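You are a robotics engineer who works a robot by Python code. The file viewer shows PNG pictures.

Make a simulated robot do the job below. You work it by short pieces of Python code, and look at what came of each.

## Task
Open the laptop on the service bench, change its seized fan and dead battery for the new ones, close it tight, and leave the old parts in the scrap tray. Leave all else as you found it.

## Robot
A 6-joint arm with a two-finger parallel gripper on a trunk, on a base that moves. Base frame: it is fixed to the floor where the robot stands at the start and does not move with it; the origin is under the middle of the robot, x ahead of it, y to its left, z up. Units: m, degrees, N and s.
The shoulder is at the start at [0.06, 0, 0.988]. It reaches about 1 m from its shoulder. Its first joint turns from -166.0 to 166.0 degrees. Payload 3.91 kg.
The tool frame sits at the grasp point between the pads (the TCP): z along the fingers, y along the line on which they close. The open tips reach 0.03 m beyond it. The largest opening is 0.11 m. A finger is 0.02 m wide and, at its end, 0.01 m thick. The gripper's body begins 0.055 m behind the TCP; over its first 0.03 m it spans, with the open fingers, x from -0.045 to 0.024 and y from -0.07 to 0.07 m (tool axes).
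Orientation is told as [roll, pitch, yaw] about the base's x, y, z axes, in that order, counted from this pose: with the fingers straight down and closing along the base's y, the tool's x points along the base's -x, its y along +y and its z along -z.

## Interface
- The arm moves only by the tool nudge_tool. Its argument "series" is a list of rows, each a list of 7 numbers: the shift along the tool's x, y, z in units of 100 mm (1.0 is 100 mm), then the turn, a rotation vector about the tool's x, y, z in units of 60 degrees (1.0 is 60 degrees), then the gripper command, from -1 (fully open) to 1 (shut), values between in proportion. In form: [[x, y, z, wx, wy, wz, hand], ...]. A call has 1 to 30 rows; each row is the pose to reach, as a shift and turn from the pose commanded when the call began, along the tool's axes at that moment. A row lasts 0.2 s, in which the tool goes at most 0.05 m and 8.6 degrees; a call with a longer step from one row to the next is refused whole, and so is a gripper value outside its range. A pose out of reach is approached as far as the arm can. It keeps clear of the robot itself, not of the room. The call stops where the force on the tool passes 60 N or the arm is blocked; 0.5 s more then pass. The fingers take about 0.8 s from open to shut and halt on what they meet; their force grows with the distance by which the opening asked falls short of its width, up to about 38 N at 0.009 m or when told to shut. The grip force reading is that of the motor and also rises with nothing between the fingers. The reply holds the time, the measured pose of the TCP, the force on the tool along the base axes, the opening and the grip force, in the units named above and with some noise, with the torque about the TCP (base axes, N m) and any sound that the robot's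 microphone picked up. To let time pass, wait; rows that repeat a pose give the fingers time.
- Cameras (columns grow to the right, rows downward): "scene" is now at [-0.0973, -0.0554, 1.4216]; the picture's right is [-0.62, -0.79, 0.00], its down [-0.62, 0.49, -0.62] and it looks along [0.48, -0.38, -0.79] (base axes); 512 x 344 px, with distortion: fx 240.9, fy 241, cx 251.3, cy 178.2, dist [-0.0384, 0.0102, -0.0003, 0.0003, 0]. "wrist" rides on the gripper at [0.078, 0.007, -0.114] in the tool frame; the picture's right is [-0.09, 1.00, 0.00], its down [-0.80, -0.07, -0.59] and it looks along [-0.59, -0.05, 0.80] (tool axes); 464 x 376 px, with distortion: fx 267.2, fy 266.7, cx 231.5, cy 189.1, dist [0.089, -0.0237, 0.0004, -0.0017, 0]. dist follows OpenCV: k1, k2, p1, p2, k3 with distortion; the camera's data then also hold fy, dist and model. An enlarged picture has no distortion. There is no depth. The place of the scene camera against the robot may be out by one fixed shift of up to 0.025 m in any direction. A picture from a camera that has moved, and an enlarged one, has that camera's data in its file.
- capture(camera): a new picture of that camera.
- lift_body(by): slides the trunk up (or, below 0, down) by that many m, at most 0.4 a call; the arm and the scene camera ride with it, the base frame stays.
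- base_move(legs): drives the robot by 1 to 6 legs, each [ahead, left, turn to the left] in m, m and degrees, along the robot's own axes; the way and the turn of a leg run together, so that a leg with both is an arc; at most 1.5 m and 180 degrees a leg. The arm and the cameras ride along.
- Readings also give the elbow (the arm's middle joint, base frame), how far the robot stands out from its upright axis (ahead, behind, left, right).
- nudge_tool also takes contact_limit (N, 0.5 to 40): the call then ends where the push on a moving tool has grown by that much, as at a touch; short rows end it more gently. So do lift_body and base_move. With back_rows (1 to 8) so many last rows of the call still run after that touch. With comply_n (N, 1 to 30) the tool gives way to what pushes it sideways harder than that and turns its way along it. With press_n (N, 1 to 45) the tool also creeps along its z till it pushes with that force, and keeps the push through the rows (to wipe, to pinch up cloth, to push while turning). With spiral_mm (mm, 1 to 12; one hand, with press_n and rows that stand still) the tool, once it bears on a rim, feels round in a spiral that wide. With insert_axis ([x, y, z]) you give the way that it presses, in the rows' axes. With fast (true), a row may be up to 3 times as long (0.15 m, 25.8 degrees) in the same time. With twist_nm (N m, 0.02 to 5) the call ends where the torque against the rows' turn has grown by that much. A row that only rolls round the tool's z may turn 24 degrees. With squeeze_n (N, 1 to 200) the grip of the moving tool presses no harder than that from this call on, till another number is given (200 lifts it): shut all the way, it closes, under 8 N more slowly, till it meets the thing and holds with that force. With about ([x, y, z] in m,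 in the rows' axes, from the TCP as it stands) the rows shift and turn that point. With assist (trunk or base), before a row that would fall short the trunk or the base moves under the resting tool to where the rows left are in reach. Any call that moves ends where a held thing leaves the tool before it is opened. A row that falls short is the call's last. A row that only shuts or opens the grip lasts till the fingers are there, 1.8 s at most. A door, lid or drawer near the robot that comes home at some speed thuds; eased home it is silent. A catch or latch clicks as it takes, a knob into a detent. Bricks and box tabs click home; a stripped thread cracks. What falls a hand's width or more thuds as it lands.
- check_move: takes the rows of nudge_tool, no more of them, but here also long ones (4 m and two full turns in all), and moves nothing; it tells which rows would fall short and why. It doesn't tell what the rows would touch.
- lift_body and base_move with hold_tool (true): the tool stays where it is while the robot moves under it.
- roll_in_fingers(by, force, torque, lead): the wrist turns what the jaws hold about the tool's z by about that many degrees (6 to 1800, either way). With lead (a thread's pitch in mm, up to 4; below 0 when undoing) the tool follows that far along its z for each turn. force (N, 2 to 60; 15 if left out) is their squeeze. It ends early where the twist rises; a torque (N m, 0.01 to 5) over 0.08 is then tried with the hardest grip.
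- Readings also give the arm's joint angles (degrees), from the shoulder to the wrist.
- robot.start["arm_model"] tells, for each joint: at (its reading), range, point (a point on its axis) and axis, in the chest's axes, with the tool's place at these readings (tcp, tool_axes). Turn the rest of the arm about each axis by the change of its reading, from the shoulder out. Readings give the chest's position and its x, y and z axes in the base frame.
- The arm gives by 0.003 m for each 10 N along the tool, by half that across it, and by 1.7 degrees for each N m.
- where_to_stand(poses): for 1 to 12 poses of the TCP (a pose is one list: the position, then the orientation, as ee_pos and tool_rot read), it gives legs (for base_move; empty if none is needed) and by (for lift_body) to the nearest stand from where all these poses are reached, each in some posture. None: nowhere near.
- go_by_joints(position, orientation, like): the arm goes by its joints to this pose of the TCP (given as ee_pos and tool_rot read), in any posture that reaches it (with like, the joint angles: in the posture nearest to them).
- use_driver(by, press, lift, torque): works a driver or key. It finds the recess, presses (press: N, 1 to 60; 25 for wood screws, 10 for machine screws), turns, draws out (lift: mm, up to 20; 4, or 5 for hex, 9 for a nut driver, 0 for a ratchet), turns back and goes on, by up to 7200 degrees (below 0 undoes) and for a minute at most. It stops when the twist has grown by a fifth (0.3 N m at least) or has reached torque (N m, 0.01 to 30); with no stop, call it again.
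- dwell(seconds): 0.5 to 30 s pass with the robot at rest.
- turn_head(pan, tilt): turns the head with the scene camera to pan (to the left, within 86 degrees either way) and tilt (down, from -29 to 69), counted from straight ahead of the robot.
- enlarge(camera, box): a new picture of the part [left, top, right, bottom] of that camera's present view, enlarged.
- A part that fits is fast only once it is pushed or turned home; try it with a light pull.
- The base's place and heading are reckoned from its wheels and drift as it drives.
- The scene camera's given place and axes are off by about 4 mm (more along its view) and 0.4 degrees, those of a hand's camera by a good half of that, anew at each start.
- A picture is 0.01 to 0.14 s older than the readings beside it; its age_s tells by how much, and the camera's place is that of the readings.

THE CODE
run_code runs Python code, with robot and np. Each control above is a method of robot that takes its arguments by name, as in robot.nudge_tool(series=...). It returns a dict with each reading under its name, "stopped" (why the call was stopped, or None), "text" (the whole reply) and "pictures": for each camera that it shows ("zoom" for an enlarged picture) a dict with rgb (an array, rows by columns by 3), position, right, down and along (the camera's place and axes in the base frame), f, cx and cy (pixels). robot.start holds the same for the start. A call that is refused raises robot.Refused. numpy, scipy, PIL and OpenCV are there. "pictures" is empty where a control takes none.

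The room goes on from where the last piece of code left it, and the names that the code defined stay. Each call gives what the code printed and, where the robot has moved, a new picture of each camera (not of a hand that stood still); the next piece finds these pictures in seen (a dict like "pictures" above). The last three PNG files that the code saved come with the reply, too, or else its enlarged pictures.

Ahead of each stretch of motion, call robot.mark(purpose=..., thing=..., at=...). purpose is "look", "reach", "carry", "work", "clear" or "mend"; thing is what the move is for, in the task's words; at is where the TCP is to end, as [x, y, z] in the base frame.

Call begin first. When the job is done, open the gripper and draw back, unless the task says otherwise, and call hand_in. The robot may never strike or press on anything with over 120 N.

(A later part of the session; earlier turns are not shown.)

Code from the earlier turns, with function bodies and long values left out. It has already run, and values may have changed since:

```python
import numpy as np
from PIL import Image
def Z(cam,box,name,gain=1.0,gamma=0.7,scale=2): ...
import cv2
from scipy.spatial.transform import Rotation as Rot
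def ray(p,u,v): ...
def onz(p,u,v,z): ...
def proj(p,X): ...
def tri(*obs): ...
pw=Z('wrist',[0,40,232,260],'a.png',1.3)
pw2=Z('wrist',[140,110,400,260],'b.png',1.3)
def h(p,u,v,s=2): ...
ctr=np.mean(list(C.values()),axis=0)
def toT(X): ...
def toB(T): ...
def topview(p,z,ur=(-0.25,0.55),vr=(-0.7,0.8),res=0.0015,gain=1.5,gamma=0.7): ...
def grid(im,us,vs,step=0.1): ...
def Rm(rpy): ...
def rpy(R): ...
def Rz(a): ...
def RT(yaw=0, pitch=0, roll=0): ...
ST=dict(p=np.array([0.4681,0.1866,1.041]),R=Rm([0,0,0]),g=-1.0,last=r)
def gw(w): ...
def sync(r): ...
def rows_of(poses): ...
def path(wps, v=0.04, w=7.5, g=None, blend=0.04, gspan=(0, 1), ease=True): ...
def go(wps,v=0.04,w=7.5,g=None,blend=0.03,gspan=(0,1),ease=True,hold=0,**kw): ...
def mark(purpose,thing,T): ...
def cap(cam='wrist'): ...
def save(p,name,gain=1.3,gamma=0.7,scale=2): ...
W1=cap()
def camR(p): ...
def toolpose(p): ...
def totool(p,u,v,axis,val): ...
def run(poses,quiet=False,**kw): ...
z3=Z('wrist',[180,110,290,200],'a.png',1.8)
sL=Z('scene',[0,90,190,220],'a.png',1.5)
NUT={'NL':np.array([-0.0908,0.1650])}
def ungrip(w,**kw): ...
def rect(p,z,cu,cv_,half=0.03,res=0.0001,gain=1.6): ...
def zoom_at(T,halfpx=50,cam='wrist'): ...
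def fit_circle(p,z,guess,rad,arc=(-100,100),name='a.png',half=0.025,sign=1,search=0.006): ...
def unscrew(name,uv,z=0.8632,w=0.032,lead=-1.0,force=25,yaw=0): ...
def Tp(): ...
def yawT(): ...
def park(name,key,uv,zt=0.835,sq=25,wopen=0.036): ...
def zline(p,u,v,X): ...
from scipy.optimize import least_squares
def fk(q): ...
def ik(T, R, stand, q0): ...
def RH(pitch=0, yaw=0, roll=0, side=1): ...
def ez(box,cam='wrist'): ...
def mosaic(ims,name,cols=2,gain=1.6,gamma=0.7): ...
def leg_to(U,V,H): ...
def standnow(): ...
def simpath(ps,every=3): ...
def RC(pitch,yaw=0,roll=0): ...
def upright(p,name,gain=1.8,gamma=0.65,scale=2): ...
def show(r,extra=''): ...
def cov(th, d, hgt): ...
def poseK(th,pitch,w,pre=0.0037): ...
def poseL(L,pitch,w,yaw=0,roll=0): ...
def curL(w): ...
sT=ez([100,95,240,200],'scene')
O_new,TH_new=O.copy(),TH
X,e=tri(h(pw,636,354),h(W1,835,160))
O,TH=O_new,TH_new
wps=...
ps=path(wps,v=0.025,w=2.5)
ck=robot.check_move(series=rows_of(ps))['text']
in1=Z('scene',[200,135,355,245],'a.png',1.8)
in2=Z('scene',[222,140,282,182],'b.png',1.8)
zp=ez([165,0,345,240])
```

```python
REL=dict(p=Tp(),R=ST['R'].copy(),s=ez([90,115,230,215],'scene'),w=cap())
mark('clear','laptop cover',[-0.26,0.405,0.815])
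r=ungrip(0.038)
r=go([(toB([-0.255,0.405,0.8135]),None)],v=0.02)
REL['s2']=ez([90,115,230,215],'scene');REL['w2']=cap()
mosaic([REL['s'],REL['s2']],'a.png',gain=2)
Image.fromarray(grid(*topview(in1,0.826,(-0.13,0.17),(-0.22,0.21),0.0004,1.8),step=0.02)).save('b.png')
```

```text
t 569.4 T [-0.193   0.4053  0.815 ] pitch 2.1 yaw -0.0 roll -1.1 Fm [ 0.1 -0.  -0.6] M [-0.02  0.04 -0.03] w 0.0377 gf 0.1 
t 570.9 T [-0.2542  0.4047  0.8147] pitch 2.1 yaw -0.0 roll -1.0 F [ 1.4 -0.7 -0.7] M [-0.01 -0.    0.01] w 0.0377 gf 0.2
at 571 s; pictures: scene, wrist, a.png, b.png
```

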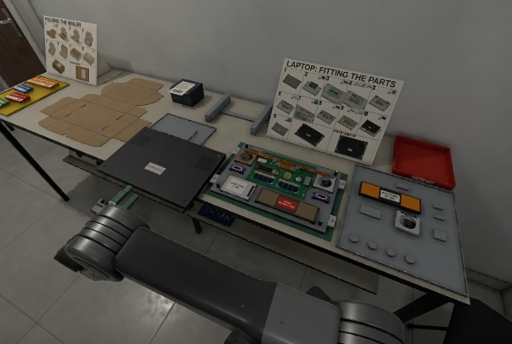

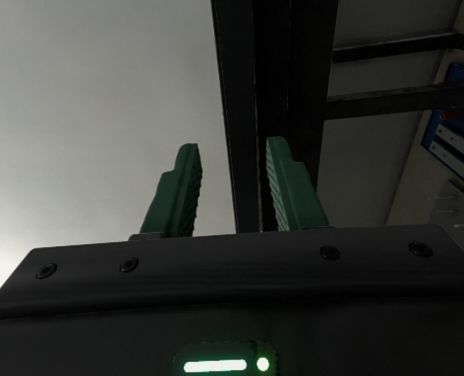

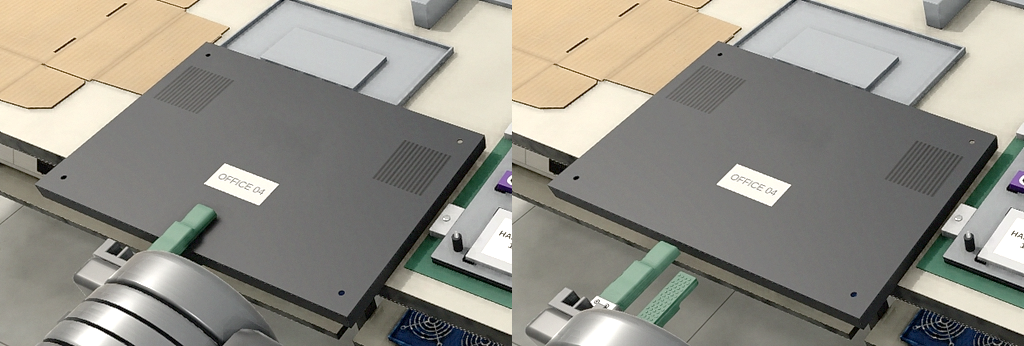

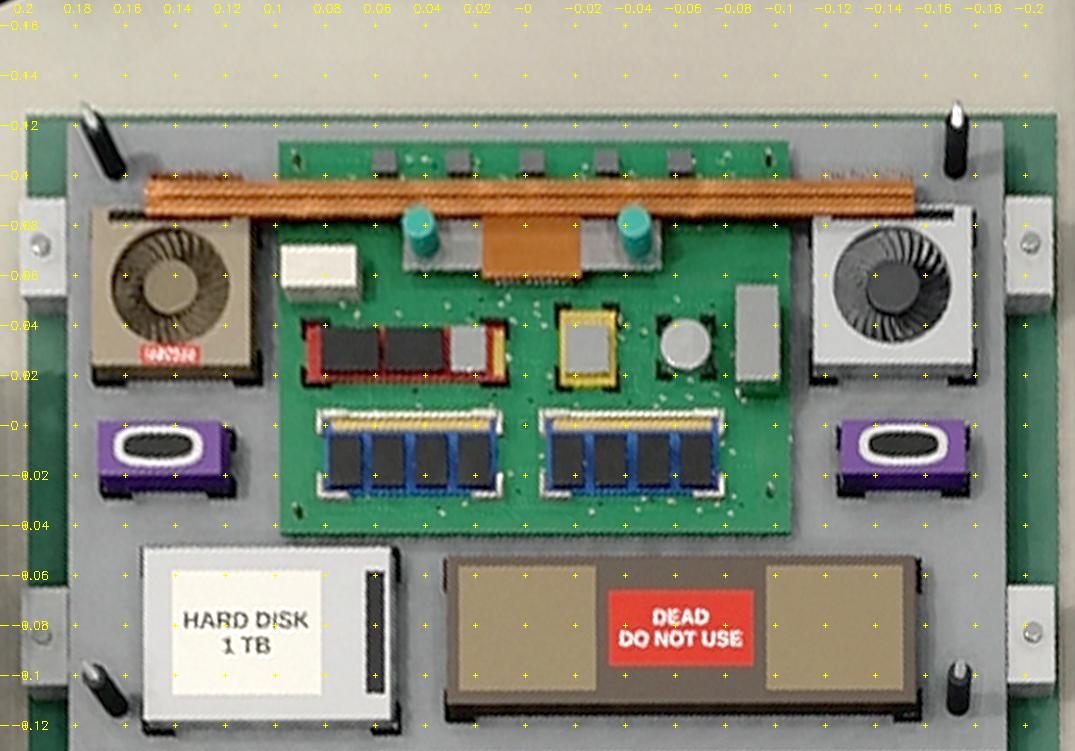

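```python
mark('reach','left heat pipe nut',[0.093,0.037,0.86])
wps=[(toB([-0.255,0.39,0.90]),RC(-15)),(toB([-0.10,0.20,0.98]),RT(25,-20)),(toB([0.07,0.04,0.94]),RT(0))]
ps=path(wps,v=0.04,w=7.5,g=gw(0.04));print(len(ps));simpath(ps,4)
ck=robot.check_move(series=rows_of(ps))['text'];print(ck)
if ck.startswith('every row'):
    r=run(ps+[ps[-1]])
    H1=cap();save(H1,'a.png',1.6)
    h1z=Z('wrist',[150,90,320,200],'b.png',1.6)
    h1f=Z('wrist',[290,50,440,190],'c.png',1.6)
```

```text
22
0 [-0.255  0.402  0.828] [-120.   85.    0.   50.  -86.   93.   46.] 0.0 elb [-0.44  0.14  1.08] wr [-0.46  0.4   0.83]
4 [-0.23   0.36   0.913] [-119.   65.    0.   64.  -67.   80.   47.] 0.0 elb [-0.43  0.08  1.21] wr [-0.42  0.37  1.  ]
8 [-0.179  0.297  0.939] [-112.   52.    0.   73.  -51.   68.   58.] 0.0 elb [-0.39  0.02  1.29] wr [-0.33  0.31  1.08]
12 [-0.128  0.234  0.966] [-101.   40.    0.   81.  -32.   54.   59.] 0.0 elb [-0.35 -0.05  1.35] wr [-0.22  0.23  1.15]
16 [-0.049  0.152  0.968] [-86.  36.   0.  81. -11.  52.  49.] 0.0 elb [-0.3  -0.1   1.36] wr [-0.1   0.13  1.17]
20 [0.059 0.051 0.943] [-68.  43.   0.  71.  -1.  65.  41.] 0.0 elb [-0.22 -0.11  1.34] wr [0.05 0.05 1.15]
21 [0.07 0.04 0.94] [-66.  44.   0.  70.   0.  67.  41.] 0.0 elb [-0.21 -0.11  1.33] wr [0.07 0.04 1.15]
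every row is in reach
t 576.3 T [0.0669 0.0398 0.9421] rot [-0.1  0.3  0.2] F [ 0.2 -0.4  0.2] M [-0.04 -0.02  0.01] w 0.0386 gf 0.1
at 576 s; pictures: scene, wrist, a.png, b.png, c.png
```

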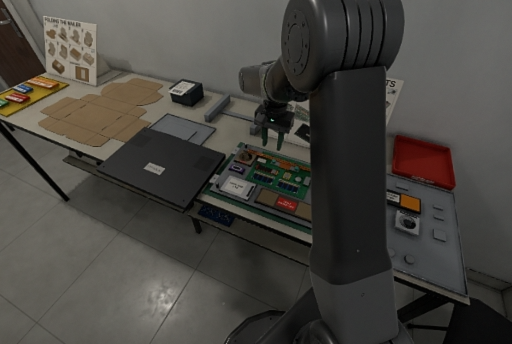

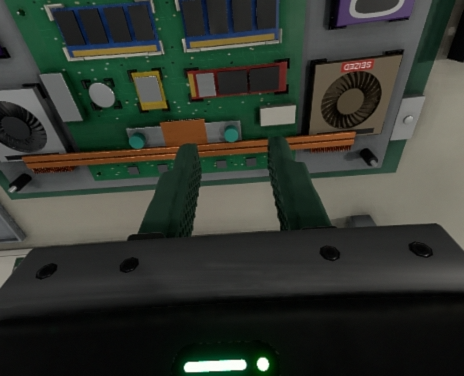

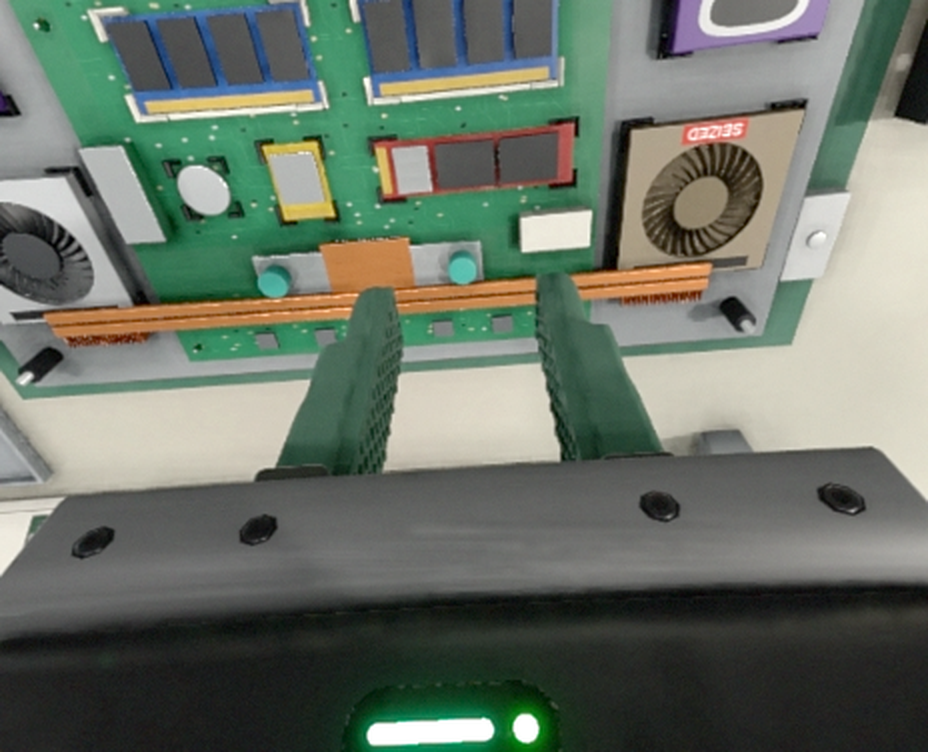

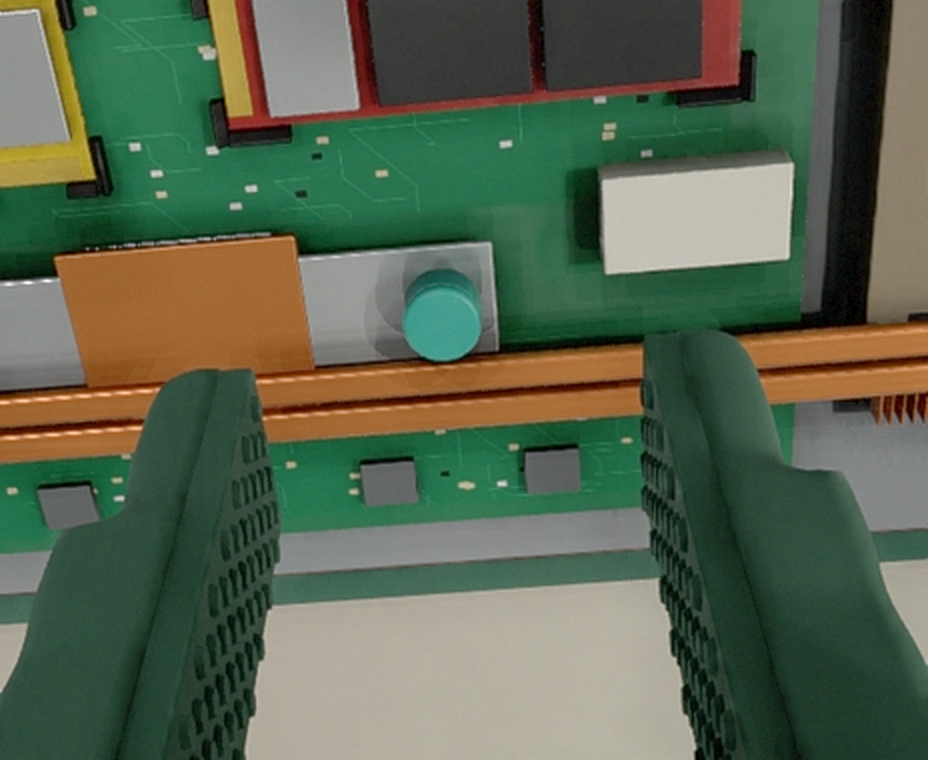

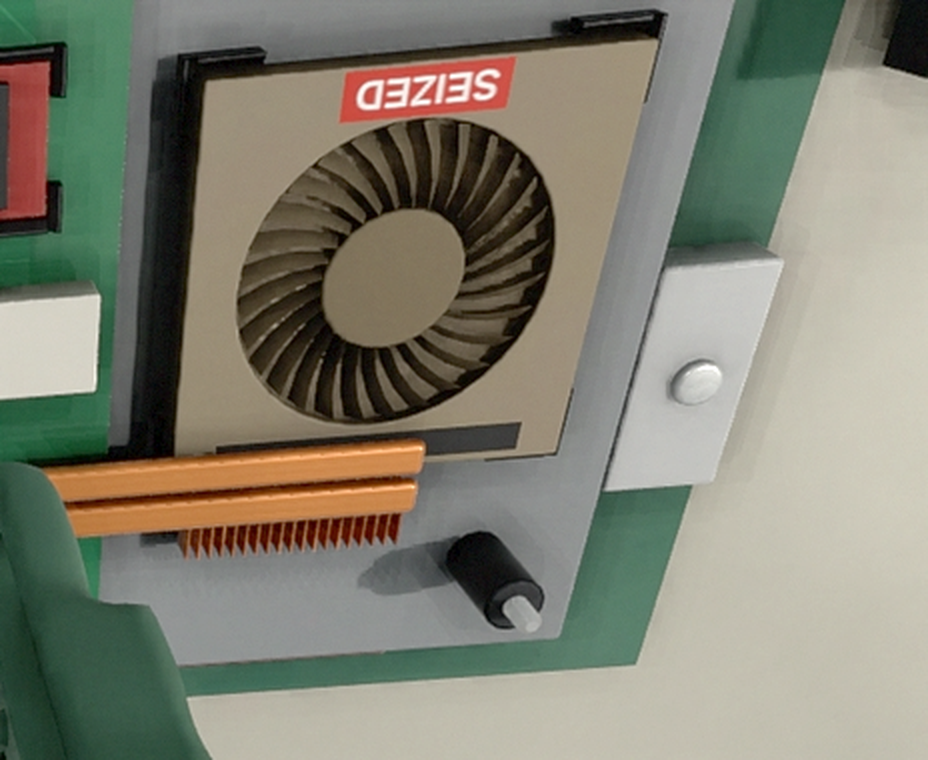

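```python
K3=np.array([[0.129,0.1658,0.8405],[-0.0905,0.165,0.8405],[-0.0895,-0.1785,0.8405],[0.1295,-0.1778,0.8405],[0.165,0.208,0.8053],[-0.1262,0.2075,0.8053],[-0.1255,-0.220,0.8053],[0.1655,-0.2195,0.8053]])
K2=np.array([(317,51),(136,298),(785,535),(882,221),(279,45),(39,359),(845,667),(953,247)],float);K2=(K2+.5)/2-.5
def corr(p,x):
    q=dict(p);Rc=Rot.from_rotvec(x[3:6]).as_matrix();q['position']=p['position']+x[:3]
    for k in ('right','down','along'): q[k]=Rc@p[k]
    return q
f=lambda x:np.r_[np.concatenate([proj(corr(in1,x),toB(a))-b for a,b in zip(K3,K2)]),x[3:]/np.radians(0.5)*0.3]
s=least_squares(f,np.zeros(6));SC=s.x;print(SC,np.degrees(SC[3:]),s.fun.round(1))
h1r=Z('wrist',[0,75,170,205],'a.png',1.6)
s3=Z('scene',[250,148,300,182],'b.png',1.8)
print(toT(onz(*h(h1f,527,622),0.8405)))
c2=corr(in2,SC)
for n,a,b in [('fan NR top',(490,416),(206,81)),('fan NL top',(229,329),(657,38)),('fan FL top',(352,157),(555,453)),('hub',(421,279),(394,278)),('pipe end near',(440,186),(423,446)),('stud',(421,46),(527,622)),('clamp',(246,166),(698,383))]:
    X,e=tri(h(c2,*a),h(h1f,*b));print(n,toT(X),e)
for n,a,b in [('nutL top',(879,338),(443,327)),('plate NL',(822,383),(492,243)),('copper NL',(953,433),(297,238)),('white NR',(732,377),(603,181))]:
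    X,e=tri(h(c2,*a),h(h1z,*b));print(n,toT(X),e)
```

```text
[ 0.006  -0.0067  0.001  -0.0016 -0.0059 -0.0034] [-0.0939 -0.3369 -0.1934] [-0.7  0.4 -0.2 -0.7  1.5 -1.2  0.   0.3  1.3 -0.3 -0.   0.8 -1.2  1.3
 -0.7 -0.7 -0.1 -0.2 -0.1]
[0.13   0.1654 0.8405]
fan NR top [0.0447 0.1086 0.821 ] [0.0002, 0.0002]
fan NL top [0.044  0.1721 0.8222] [0.0001, 0.0001]
fan FL top [0.1092 0.1737 0.8206] [0.0, 0.0]
hub [0.0754 0.1399 0.8236] [0.0002, 0.0002]
pipe end near [0.1034 0.1485 0.8259] [0.0003, 0.0003]
stud [0.1295 0.1651 0.8414] [0.0002, 0.0002]
clamp [0.1006 0.1972 0.816 ] [0.0, 0.0]
nutL top [0.0943 0.0373 0.8303] [0.0002, 0.0002]
plate NL [0.084  0.0462 0.8219] [0.0, 0.0]
copper NL [0.0799 0.0144 0.8234] [0.0001, 0.0001]
white NR [0.0742 0.0641 0.825 ] [0.0004, 0.0004]
at 576 s; pictures: a.png, b.png
```

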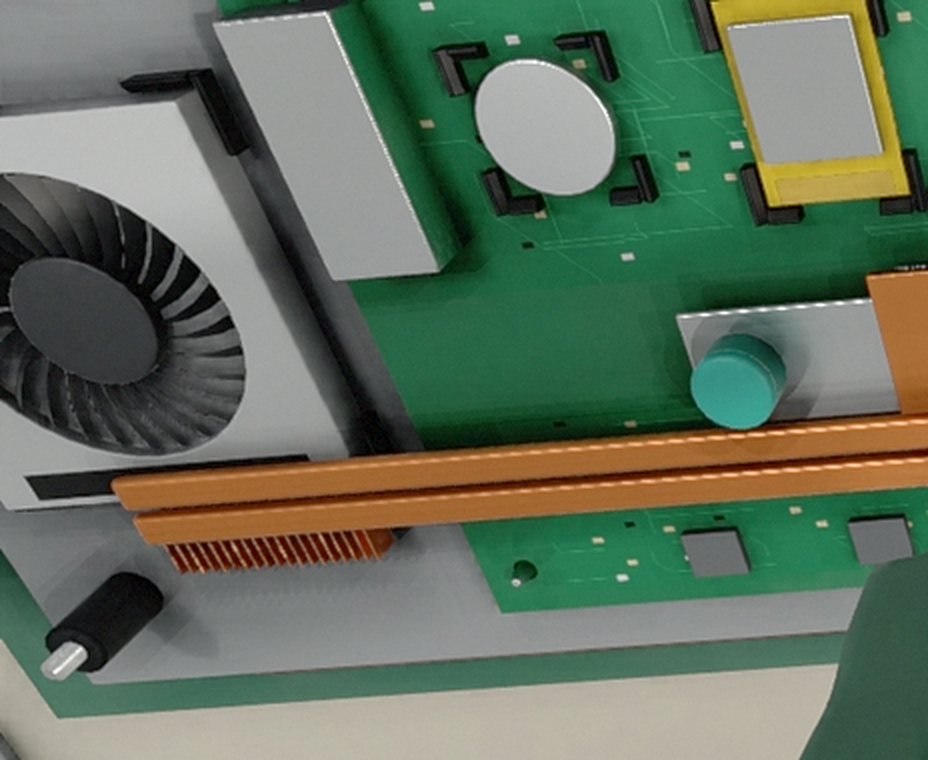

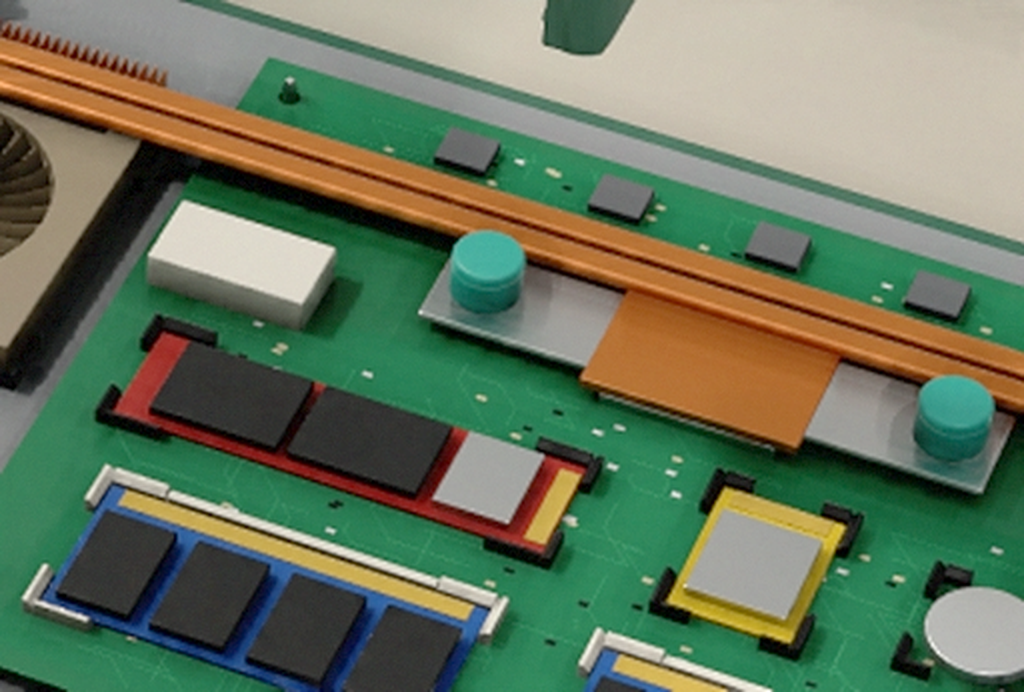

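```python
print(fit_circle(h1z,0.8305,[0.094,0.037],0.006,name='a.png',half=0.015,search=0.004,sign=-1), toT(onz(*h(h1z,443,327),0.8305)),toT(onz(*h(h1r,737,388),0.8305)))
r=go([(toB([0.0945,0.037,0.88]),RT(-90))],v=0.02,w=8,g=gw(0.021),hold=2)
h2z=Z('wrist',[180,100,290,190],'b.png',1.6)
H2=cap();save(H2,'c.png',1.6)
```

```text
(array([0.0955, 0.0396]), np.float32(4.706818)) [0.0943 0.0372 0.8305] [ 0.0934 -0.0486  0.8305]
t 579.4 T [0.093  0.0374 0.8815] rot [ -0.4  -0.4 -90. ] Fm [-0.2 -0.3  0.2] M [0.03 0.03 0.  ] w 0.0209 gf 0.0
at 579 s; pictures: scene, wrist, a.png, b.png, c.png
```

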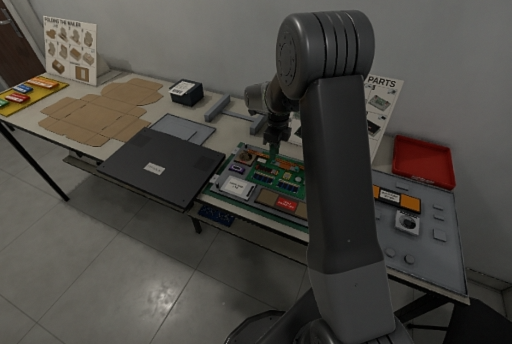

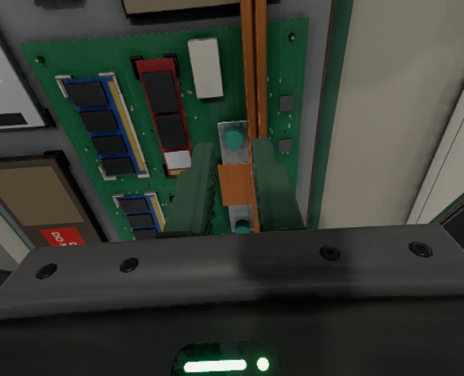

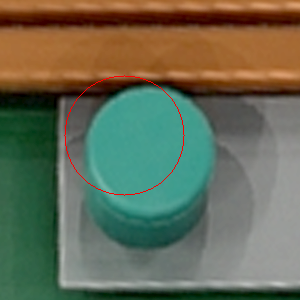

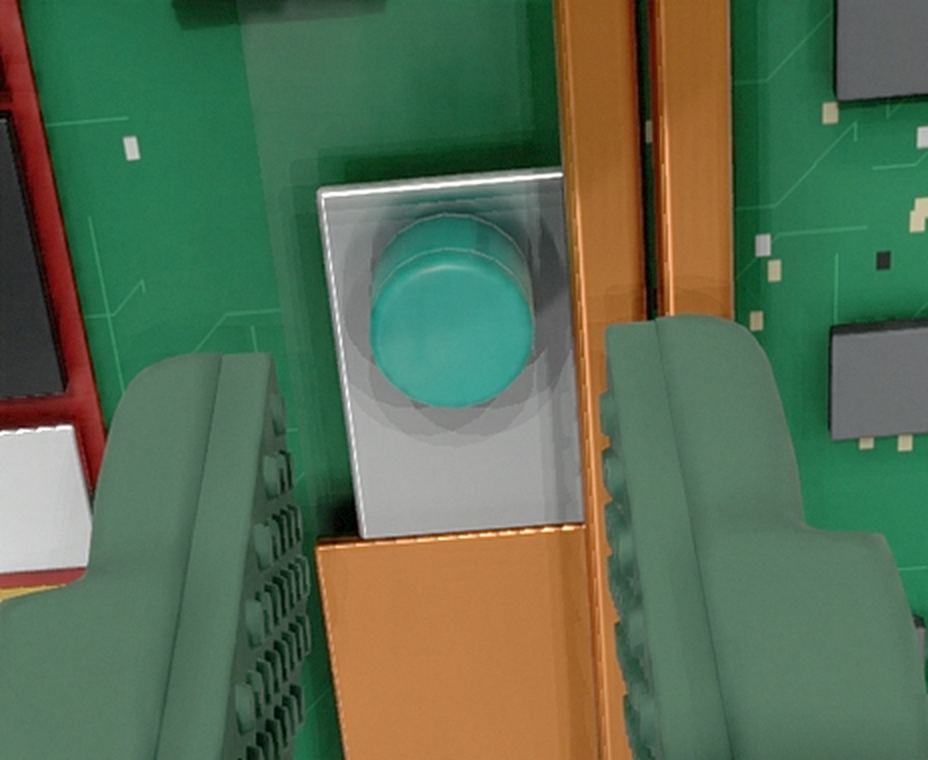

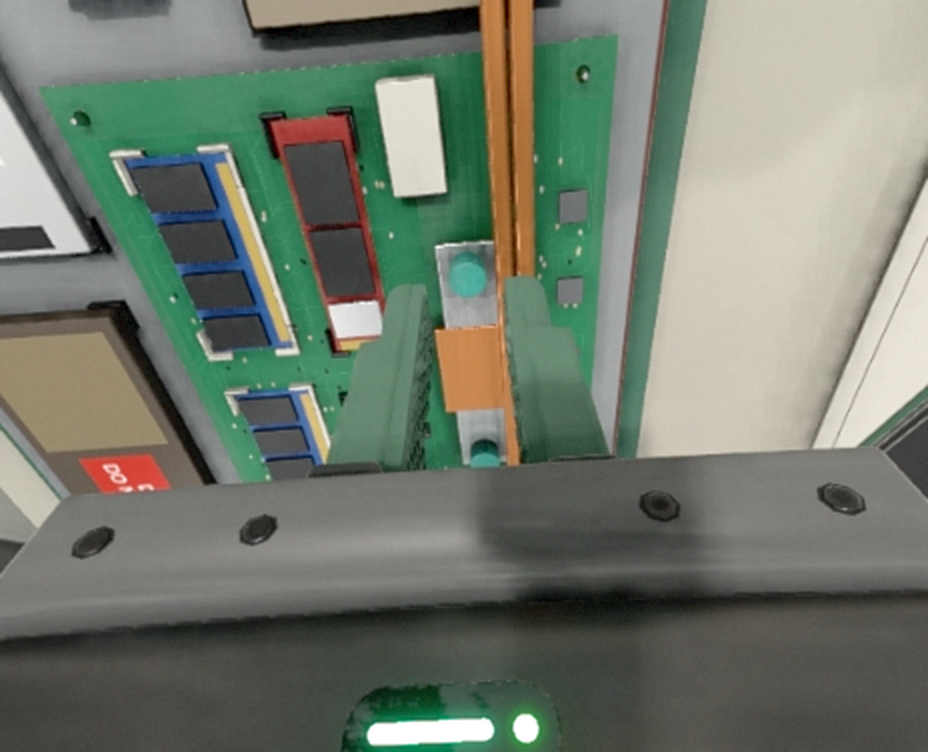

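```python
X,e=tri(h(h1z,443,327),h(h2z,453,331));print(toT(X),e,toT(onz(*h(h2z,453,331),0.8305)),toT(toolpose(h2z)[0]))
print('pipe near edge',toT(onz(*h(h2z,563,175),0.826)),toT(onz(*h(h2z,582,520),0.826)),'far',toT(onz(*h(h2z,733,175),0.826)))
c=toT(onz(*h(h2z,453,331),0.8305))[:2]
NUT['TL']=(c+np.array([0.0943,0.0372]))/2;print(NUT['TL'])
r=go([(toB([*NUT['TL'],0.861]),RT(-90))],v=0.01)
r=go([(toB([*NUT['TL'],0.849]),RT(-90))],v=0.002,ease=False,contact_limit=2.5)
print(Tp())
h3z=Z('wrist',[180,110,290,200],'a.png',1.8)
```

```text
[0.0937 0.0366 0.8335] [0.0011, 0.0011] [0.0943 0.0342 0.8305] [0.0938 0.0363 0.8819]
pipe near edge [0.1037 0.0445 0.826 ] [0.1037 0.0132 0.826 ] far [0.117  0.0434 0.826 ]
[0.0943 0.0357]
t 580.6 T [0.0931 0.0357 0.8621] rot [ -0.3  -0.4 -89.9] F [ 0.6 -0.3 -0.6] M [-0.01 -0.04 -0.01] w 0.0209 gf 0.1 
t 582.4 T [0.0934 0.036  0.8548] rot [ -0.3  -0.4 -89.9] F [-0.1  0.3  0.3] M [ 0.02 -0.01  0.01] w 0.0209 gf 0.0 
   > stopped in row 7: the force on the tool changed by as much as was asked; the commanded pose now lies on the row's line, as far along as the tool got
[0.0943 0.0357 0.8548]
at 582 s; pictures: scene, wrist, a.png
```

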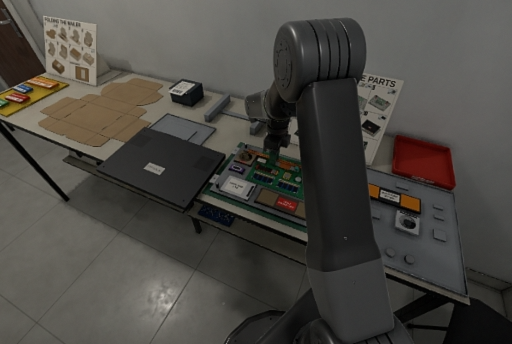

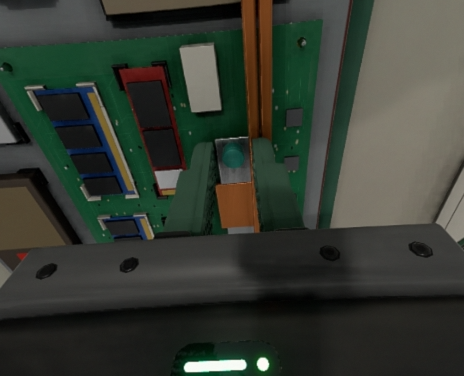

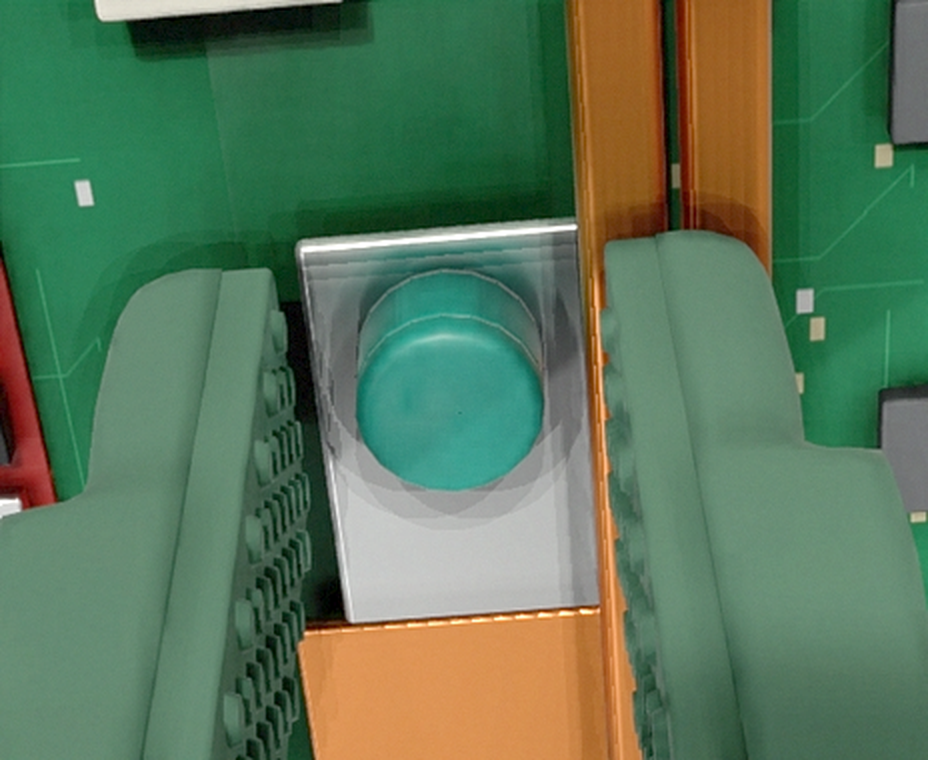

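```python
print([totool(*h(h3z,451,408),2,z) for z in (0.021,0.023)],totool(*h(z3,459,430),2,0.019))
X,e=tri(h(h1z,443,327),h(h2z,453,331),h(h3z,451,408));print(toT(X),e)
mark('work','left heat pipe nut',[*NUT['TL'],0.86])
r=go([(toB([*NUT['TL'],0.855]),RT(-90))],v=0.002,ease=False)
r=robot.roll_in_fingers(by=-720,force=20,torque=0.3,lead=-0.5);show(r);sync(r)
h4z=Z('wrist',[180,110,290,200],'a.png',1.8)
s4=Z('scene',[255,145,295,175],'b.png',1.8)
```

```text
[array([0.001 , 0.0006, 0.021 ]), array([-0.0001,  0.0005,  0.023 ])] [0.0004 0.0011 0.019 ]
[0.094  0.0364 0.8333] [0.0013, 0.0008, 0.0005]
t 582.6 T [0.0934 0.036  0.8548] rot [ -0.4  -0.4 -89.9] F [-0.8  1.   0.8] M [ 0.04 -0.02  0.  ] w 0.0209 gf 0.1 
t 611.3 T [0.0934 0.0362 0.8556] rot [ 0.2  0.1 69.3] Fm [ 0.1 -0.2 -0.2] M [-0.02 -0.02  0.02] w 0.0207 gf 0.1 
   > fingers rolled: -320.0
   > strokes: 4
   > stopped: it turns too hard, or the strokes slip, at about 0.19 N m
at 611 s; pictures: scene, wrist, a.png, b.png
```

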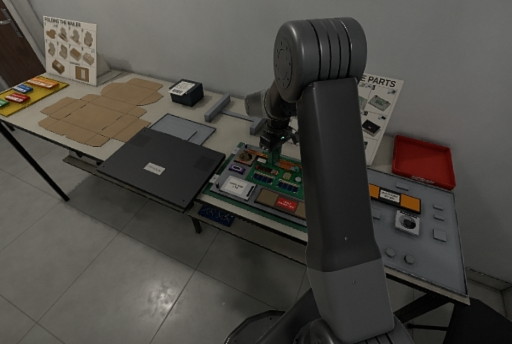

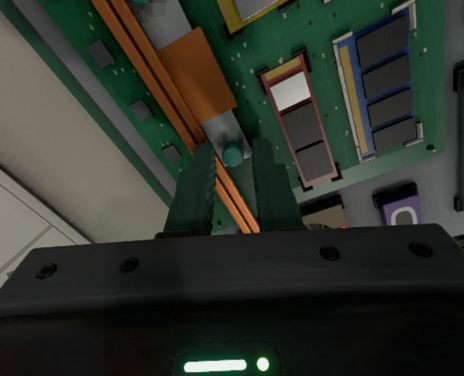

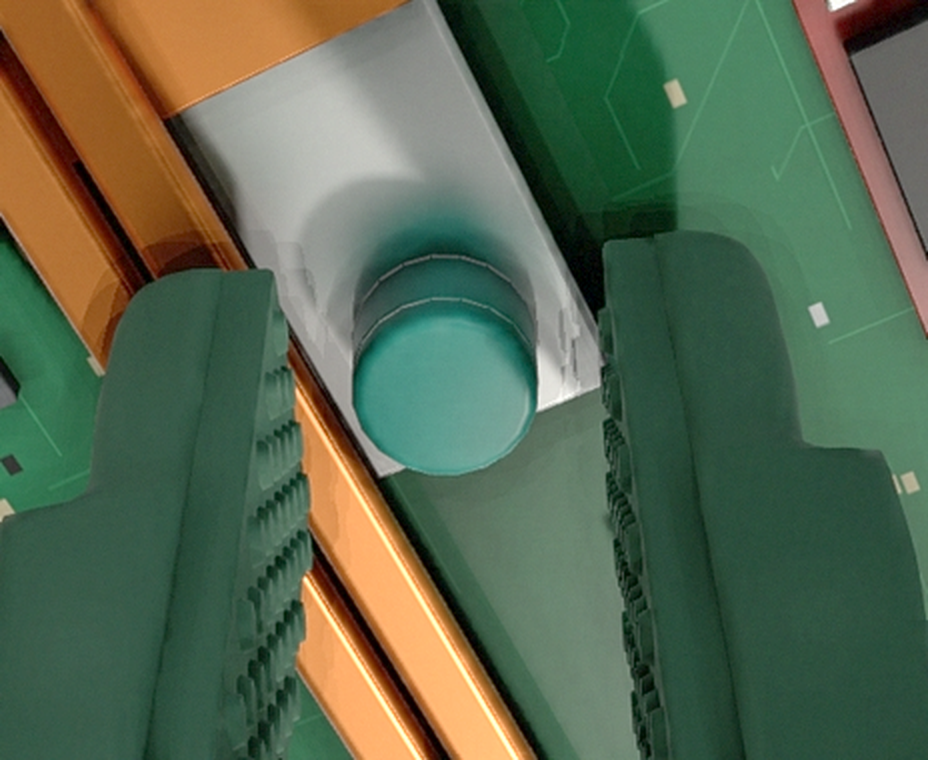

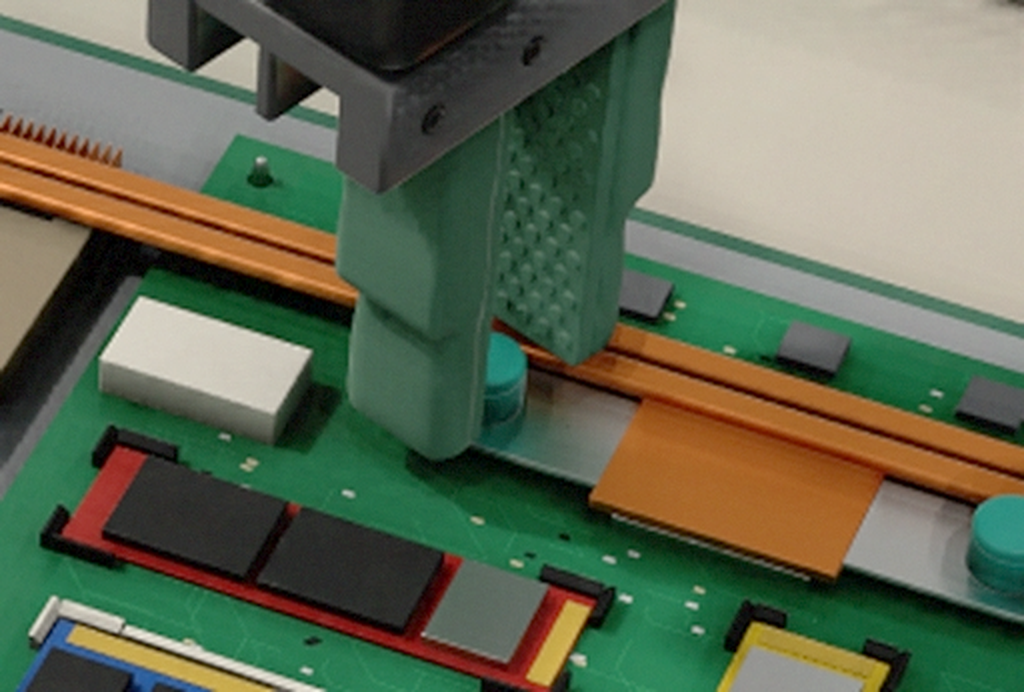

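```python
print(r['text'])
s4b=ez([266,155,281,166],'scene')
def rs(p,cu,cv_,z=0.83,half=0.018): return rect(corr(p,SC),z,cu,cv_,half,0.00007,1.8)
mosaic([grid(*rs(s3,0.094,0.036),step=0.005),grid(*rs(s4b,0.094,0.036),step=0.005)],'a.png')
print(toT(toolpose(h4z)[0]),toT(toolpose(h3z)[0]))
for p,uvs in ((h3z,[(451,408),(450,270)]),(h4z,[(446,390),(445,254)])):
    print([toT(onz(*h(p,*uvs[0]),z)) for z in (0.831,0.833)])
```

```text
time_s: 611.3
ee_pos: [0.6036, -0.2372, 0.8556]
tool_rot: [0.2, 0.1, 44.8]
contact_force: [1.1, -0.7, 0.0]
mean force: [-0.02, -0.22, -0.17]
ft_torque: [-0.03, -0.01, 0.02]
grip_width: 0.0207
gripper_force: 0.1
joint angles: [-64.4, 51.7, 0.0, 69.8, 0.1, 58.7, -30.0]
elbow: [0.3143, -0.2467, 1.2921]
trunk travel left (down, up): [-0.403, 0.137]
robot x, y, heading: [-0.0236, -0.2822, -49.7]
stands out: [0.43, 0.28, 0.587, 0.28]
chest position: [-0.0183, -0.2783, 0.9877]
chest axes: [[0.6494, -0.7605, -0.0005], [0.7605, 0.6494, -0.002], [0.0018, 0.0009, 1.0]]
head pan, tilt: [49.9, 47.9]
fingers rolled: -320.0
strokes: 4
stopped: it turns too hard, or the strokes slip, at about 0.19 N m
[0.0932 0.0366 0.8567] [0.094  0.0354 0.8547]
[array([0.0944, 0.0348, 0.831 ]), array([0.0945, 0.0359, 0.833 ])]
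[array([0.093 , 0.0368, 0.831 ]), array([0.0926, 0.0358, 0.833 ])]
at 611 s; pictures: a.png
```

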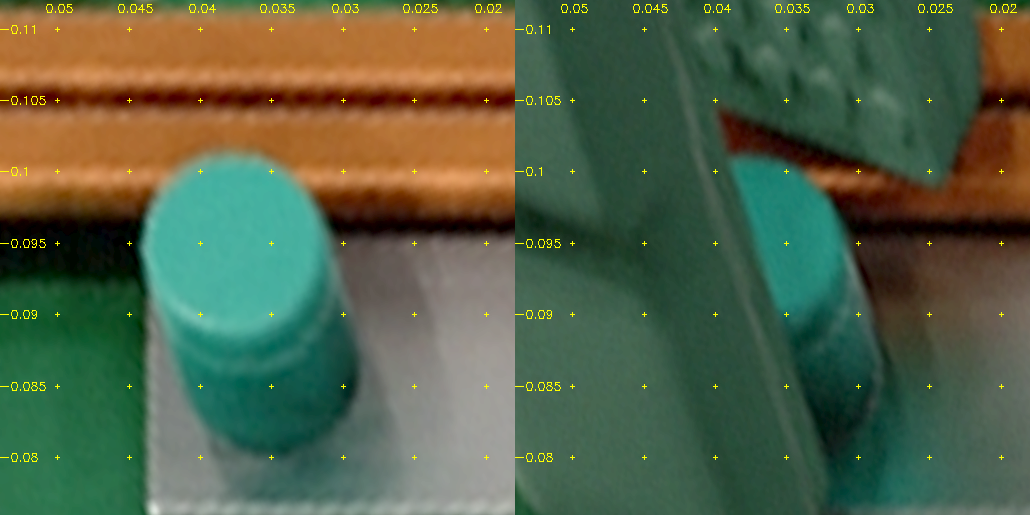

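```python
NUT['TL']=np.array([0.0936,0.0359])
mark('work','left heat pipe nut',[*NUT['TL'],0.8545])
r=go([(toB([*NUT['TL'],0.8543]),RT(69.3))],v=0.002,ease=False,hold=2)
r=run([(ST['p'],ST['R'],1.0)]*3,squeeze_n=200)
a0=ez([200,130,270,185])
r=go([(ST['p'],RT(89.3))],w=3,ease=False,hold=2,twist_nm=0.6)
a1=ez([200,130,270,185])
mosaic([a0,a1],'a.png',gain=2)
```

```text
t 612.0 T [0.0922 0.0364 0.8548] rot [-0.  -0.1 69.3] Fm [-0.2 -0.   0.2] M [ 0.   -0.01  0.02] w 0.0207 gf 0.1 
t 613.2 T [0.0929 0.0357 0.8557] rot [-0.2  0.  68.9] Fm [ 0.5 -0.9  0.1] M [-0.06 -0.05 -0.08] w 0.0116 gf 38.2 
t 615.1 T [0.0931 0.036  0.8556] rot [ 0.1  0.1 88.8] Fm [-0.7 -0.8  0. ] M [-0.05  0.06 -0.19] w 0.0118 gf 38.1
at 615 s; pictures: scene, wrist, a.png
```

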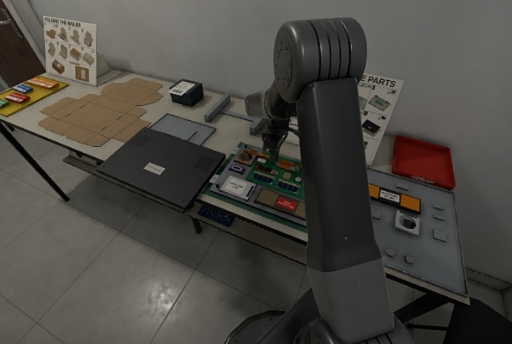

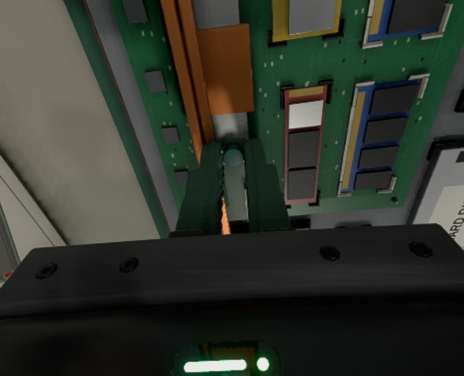

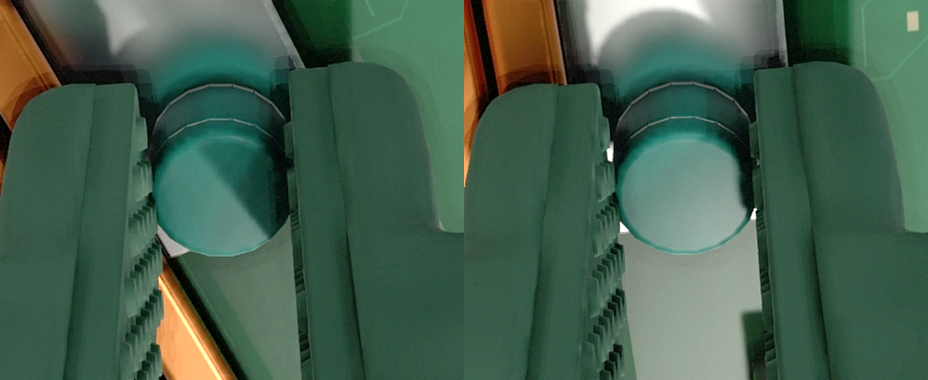

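```python
def polar(p,name=None):
    # unroll the near-side rim in the tool frame
    pt,Rt=toolpose(p);out=[]
    return out
ims=[]
for p in (a0,a1):
    im=p['rgb'][70:150,140:300];ims.append(cv2.resize((np.clip(im/255*2.2,0,1)**0.7*255).astype('uint8'),None,fx=6,fy=6,interpolation=cv2.INTER_CUBIC))
mosaic(ims,'a.png',cols=1)
```

```text
at 615 s; pictures: a.png
```

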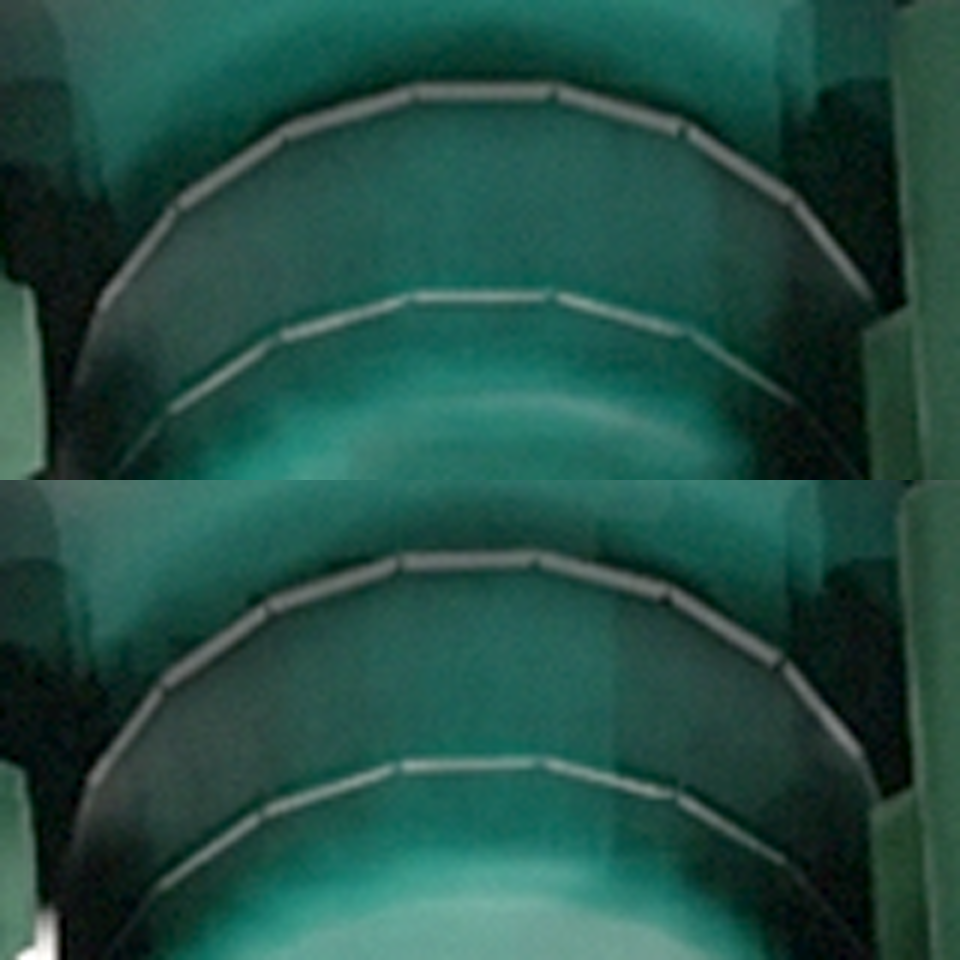

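```python
ims=[]
for p in (h2z,h3z,h4z,a0,a1):
    c=toT(onz(p,*proj(p,toB([0.0936,0.0359,0.8325])),0.8325))
    im,us,vs=rect(p,0.8285,0.0936,0.0359,0.010,0.00005,2.0);ims.append(im)
mosaic(ims,'a.png',cols=3)
s5=Z('scene',[234,144,264,164],'b.png',1.8)
```

```text
at 615 s; pictures: a.png, b.png
```

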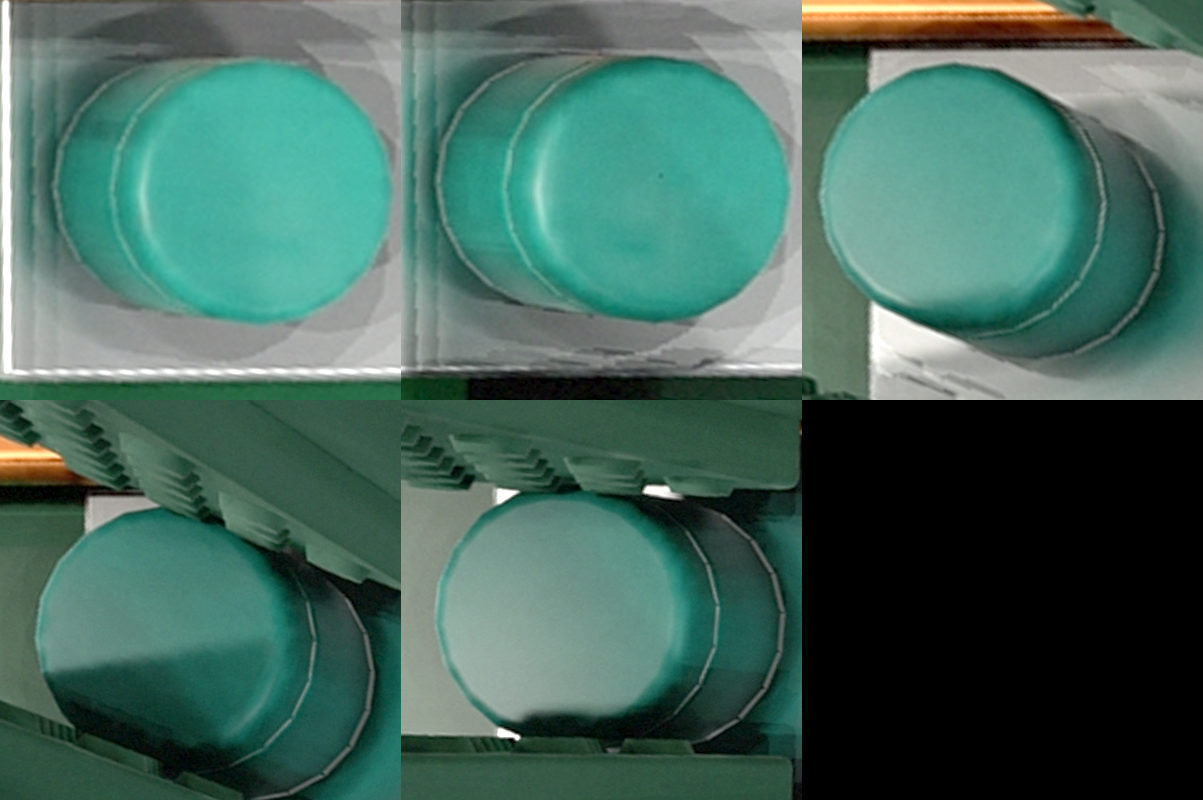

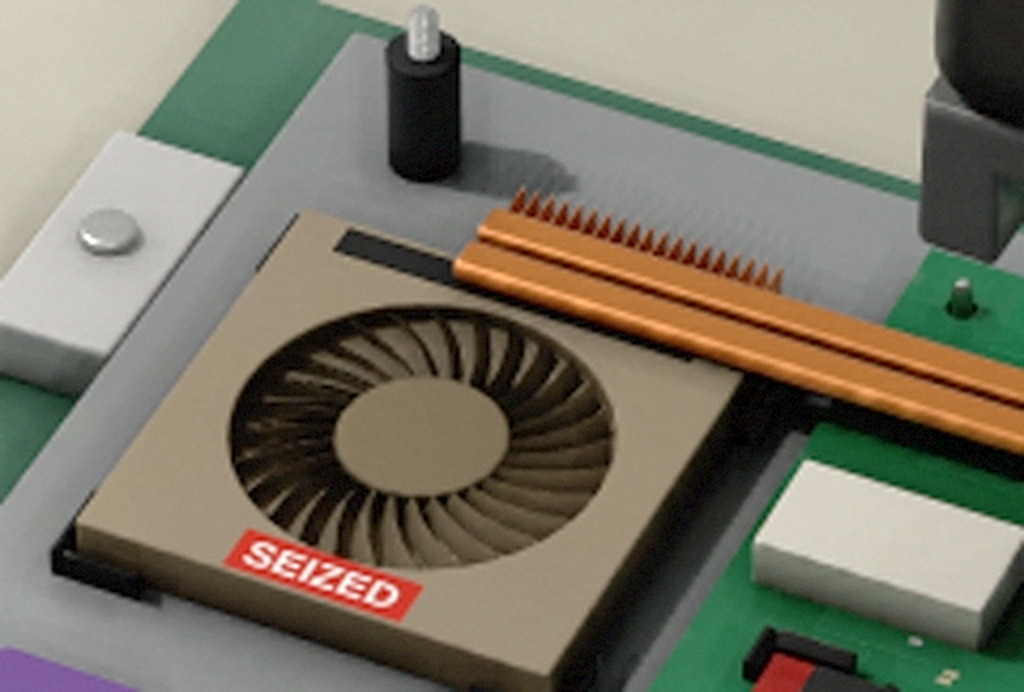

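```python
mark('mend','left heat pipe nut',[*NUT['TL'],0.8545])
r=go([(ST['p'],RT(58))],w=4,ease=False,hold=2,twist_nm=0.6)
a2=ez([200,130,270,185])
mark('clear','left heat pipe nut',[*NUT['TL'],0.88])
r=ungrip(0.022)
mark('reach','seized fan',[0.074,0.14,0.8445])
r=go([(toB([*NUT['TL'],0.885]),RT(50)),(toB([0.074,0.14,0.885]),RT(0))],v=0.025,w=7,g=gw(0.069),gspan=(0.3,1),blend=0.02,hold=2)
f1=Z('wrist',[140,70,330,225],'a.png',1.7)
f1s=Z('scene',[222,135,272,180],'b.png',1.8)
mosaic([rect(p,0.8285,0.0936,0.0359,0.010,0.00005,2.0)[0] for p in (h4z,a2)],'c.png')
```

```text
t 617.2 T [0.0931 0.036  0.8557] rot [-0.1  0.  58. ] Fm [-2.1 -0.7  0.2] M [-0.04  0.06  0.21] w 0.0116 gf 38.1 
t 618.0 T [0.0941 0.0366 0.8548] rot [-0.1  0.2 57.6] Fm [-1.5 -0.1 -0.3] M [ 0.02 -0.02  0.  ] w 0.0219 gf 0.0 
t 620.5 T [0.0748 0.1402 0.8853] rot [0.  0.1 0.1] Fm [ 0.  -0.3 -0. ] M [ 0.02 -0.   -0.01] w 0.0689 gf 0.0
at 621 s; pictures: scene, wrist, a.png, b.png, c.png
```

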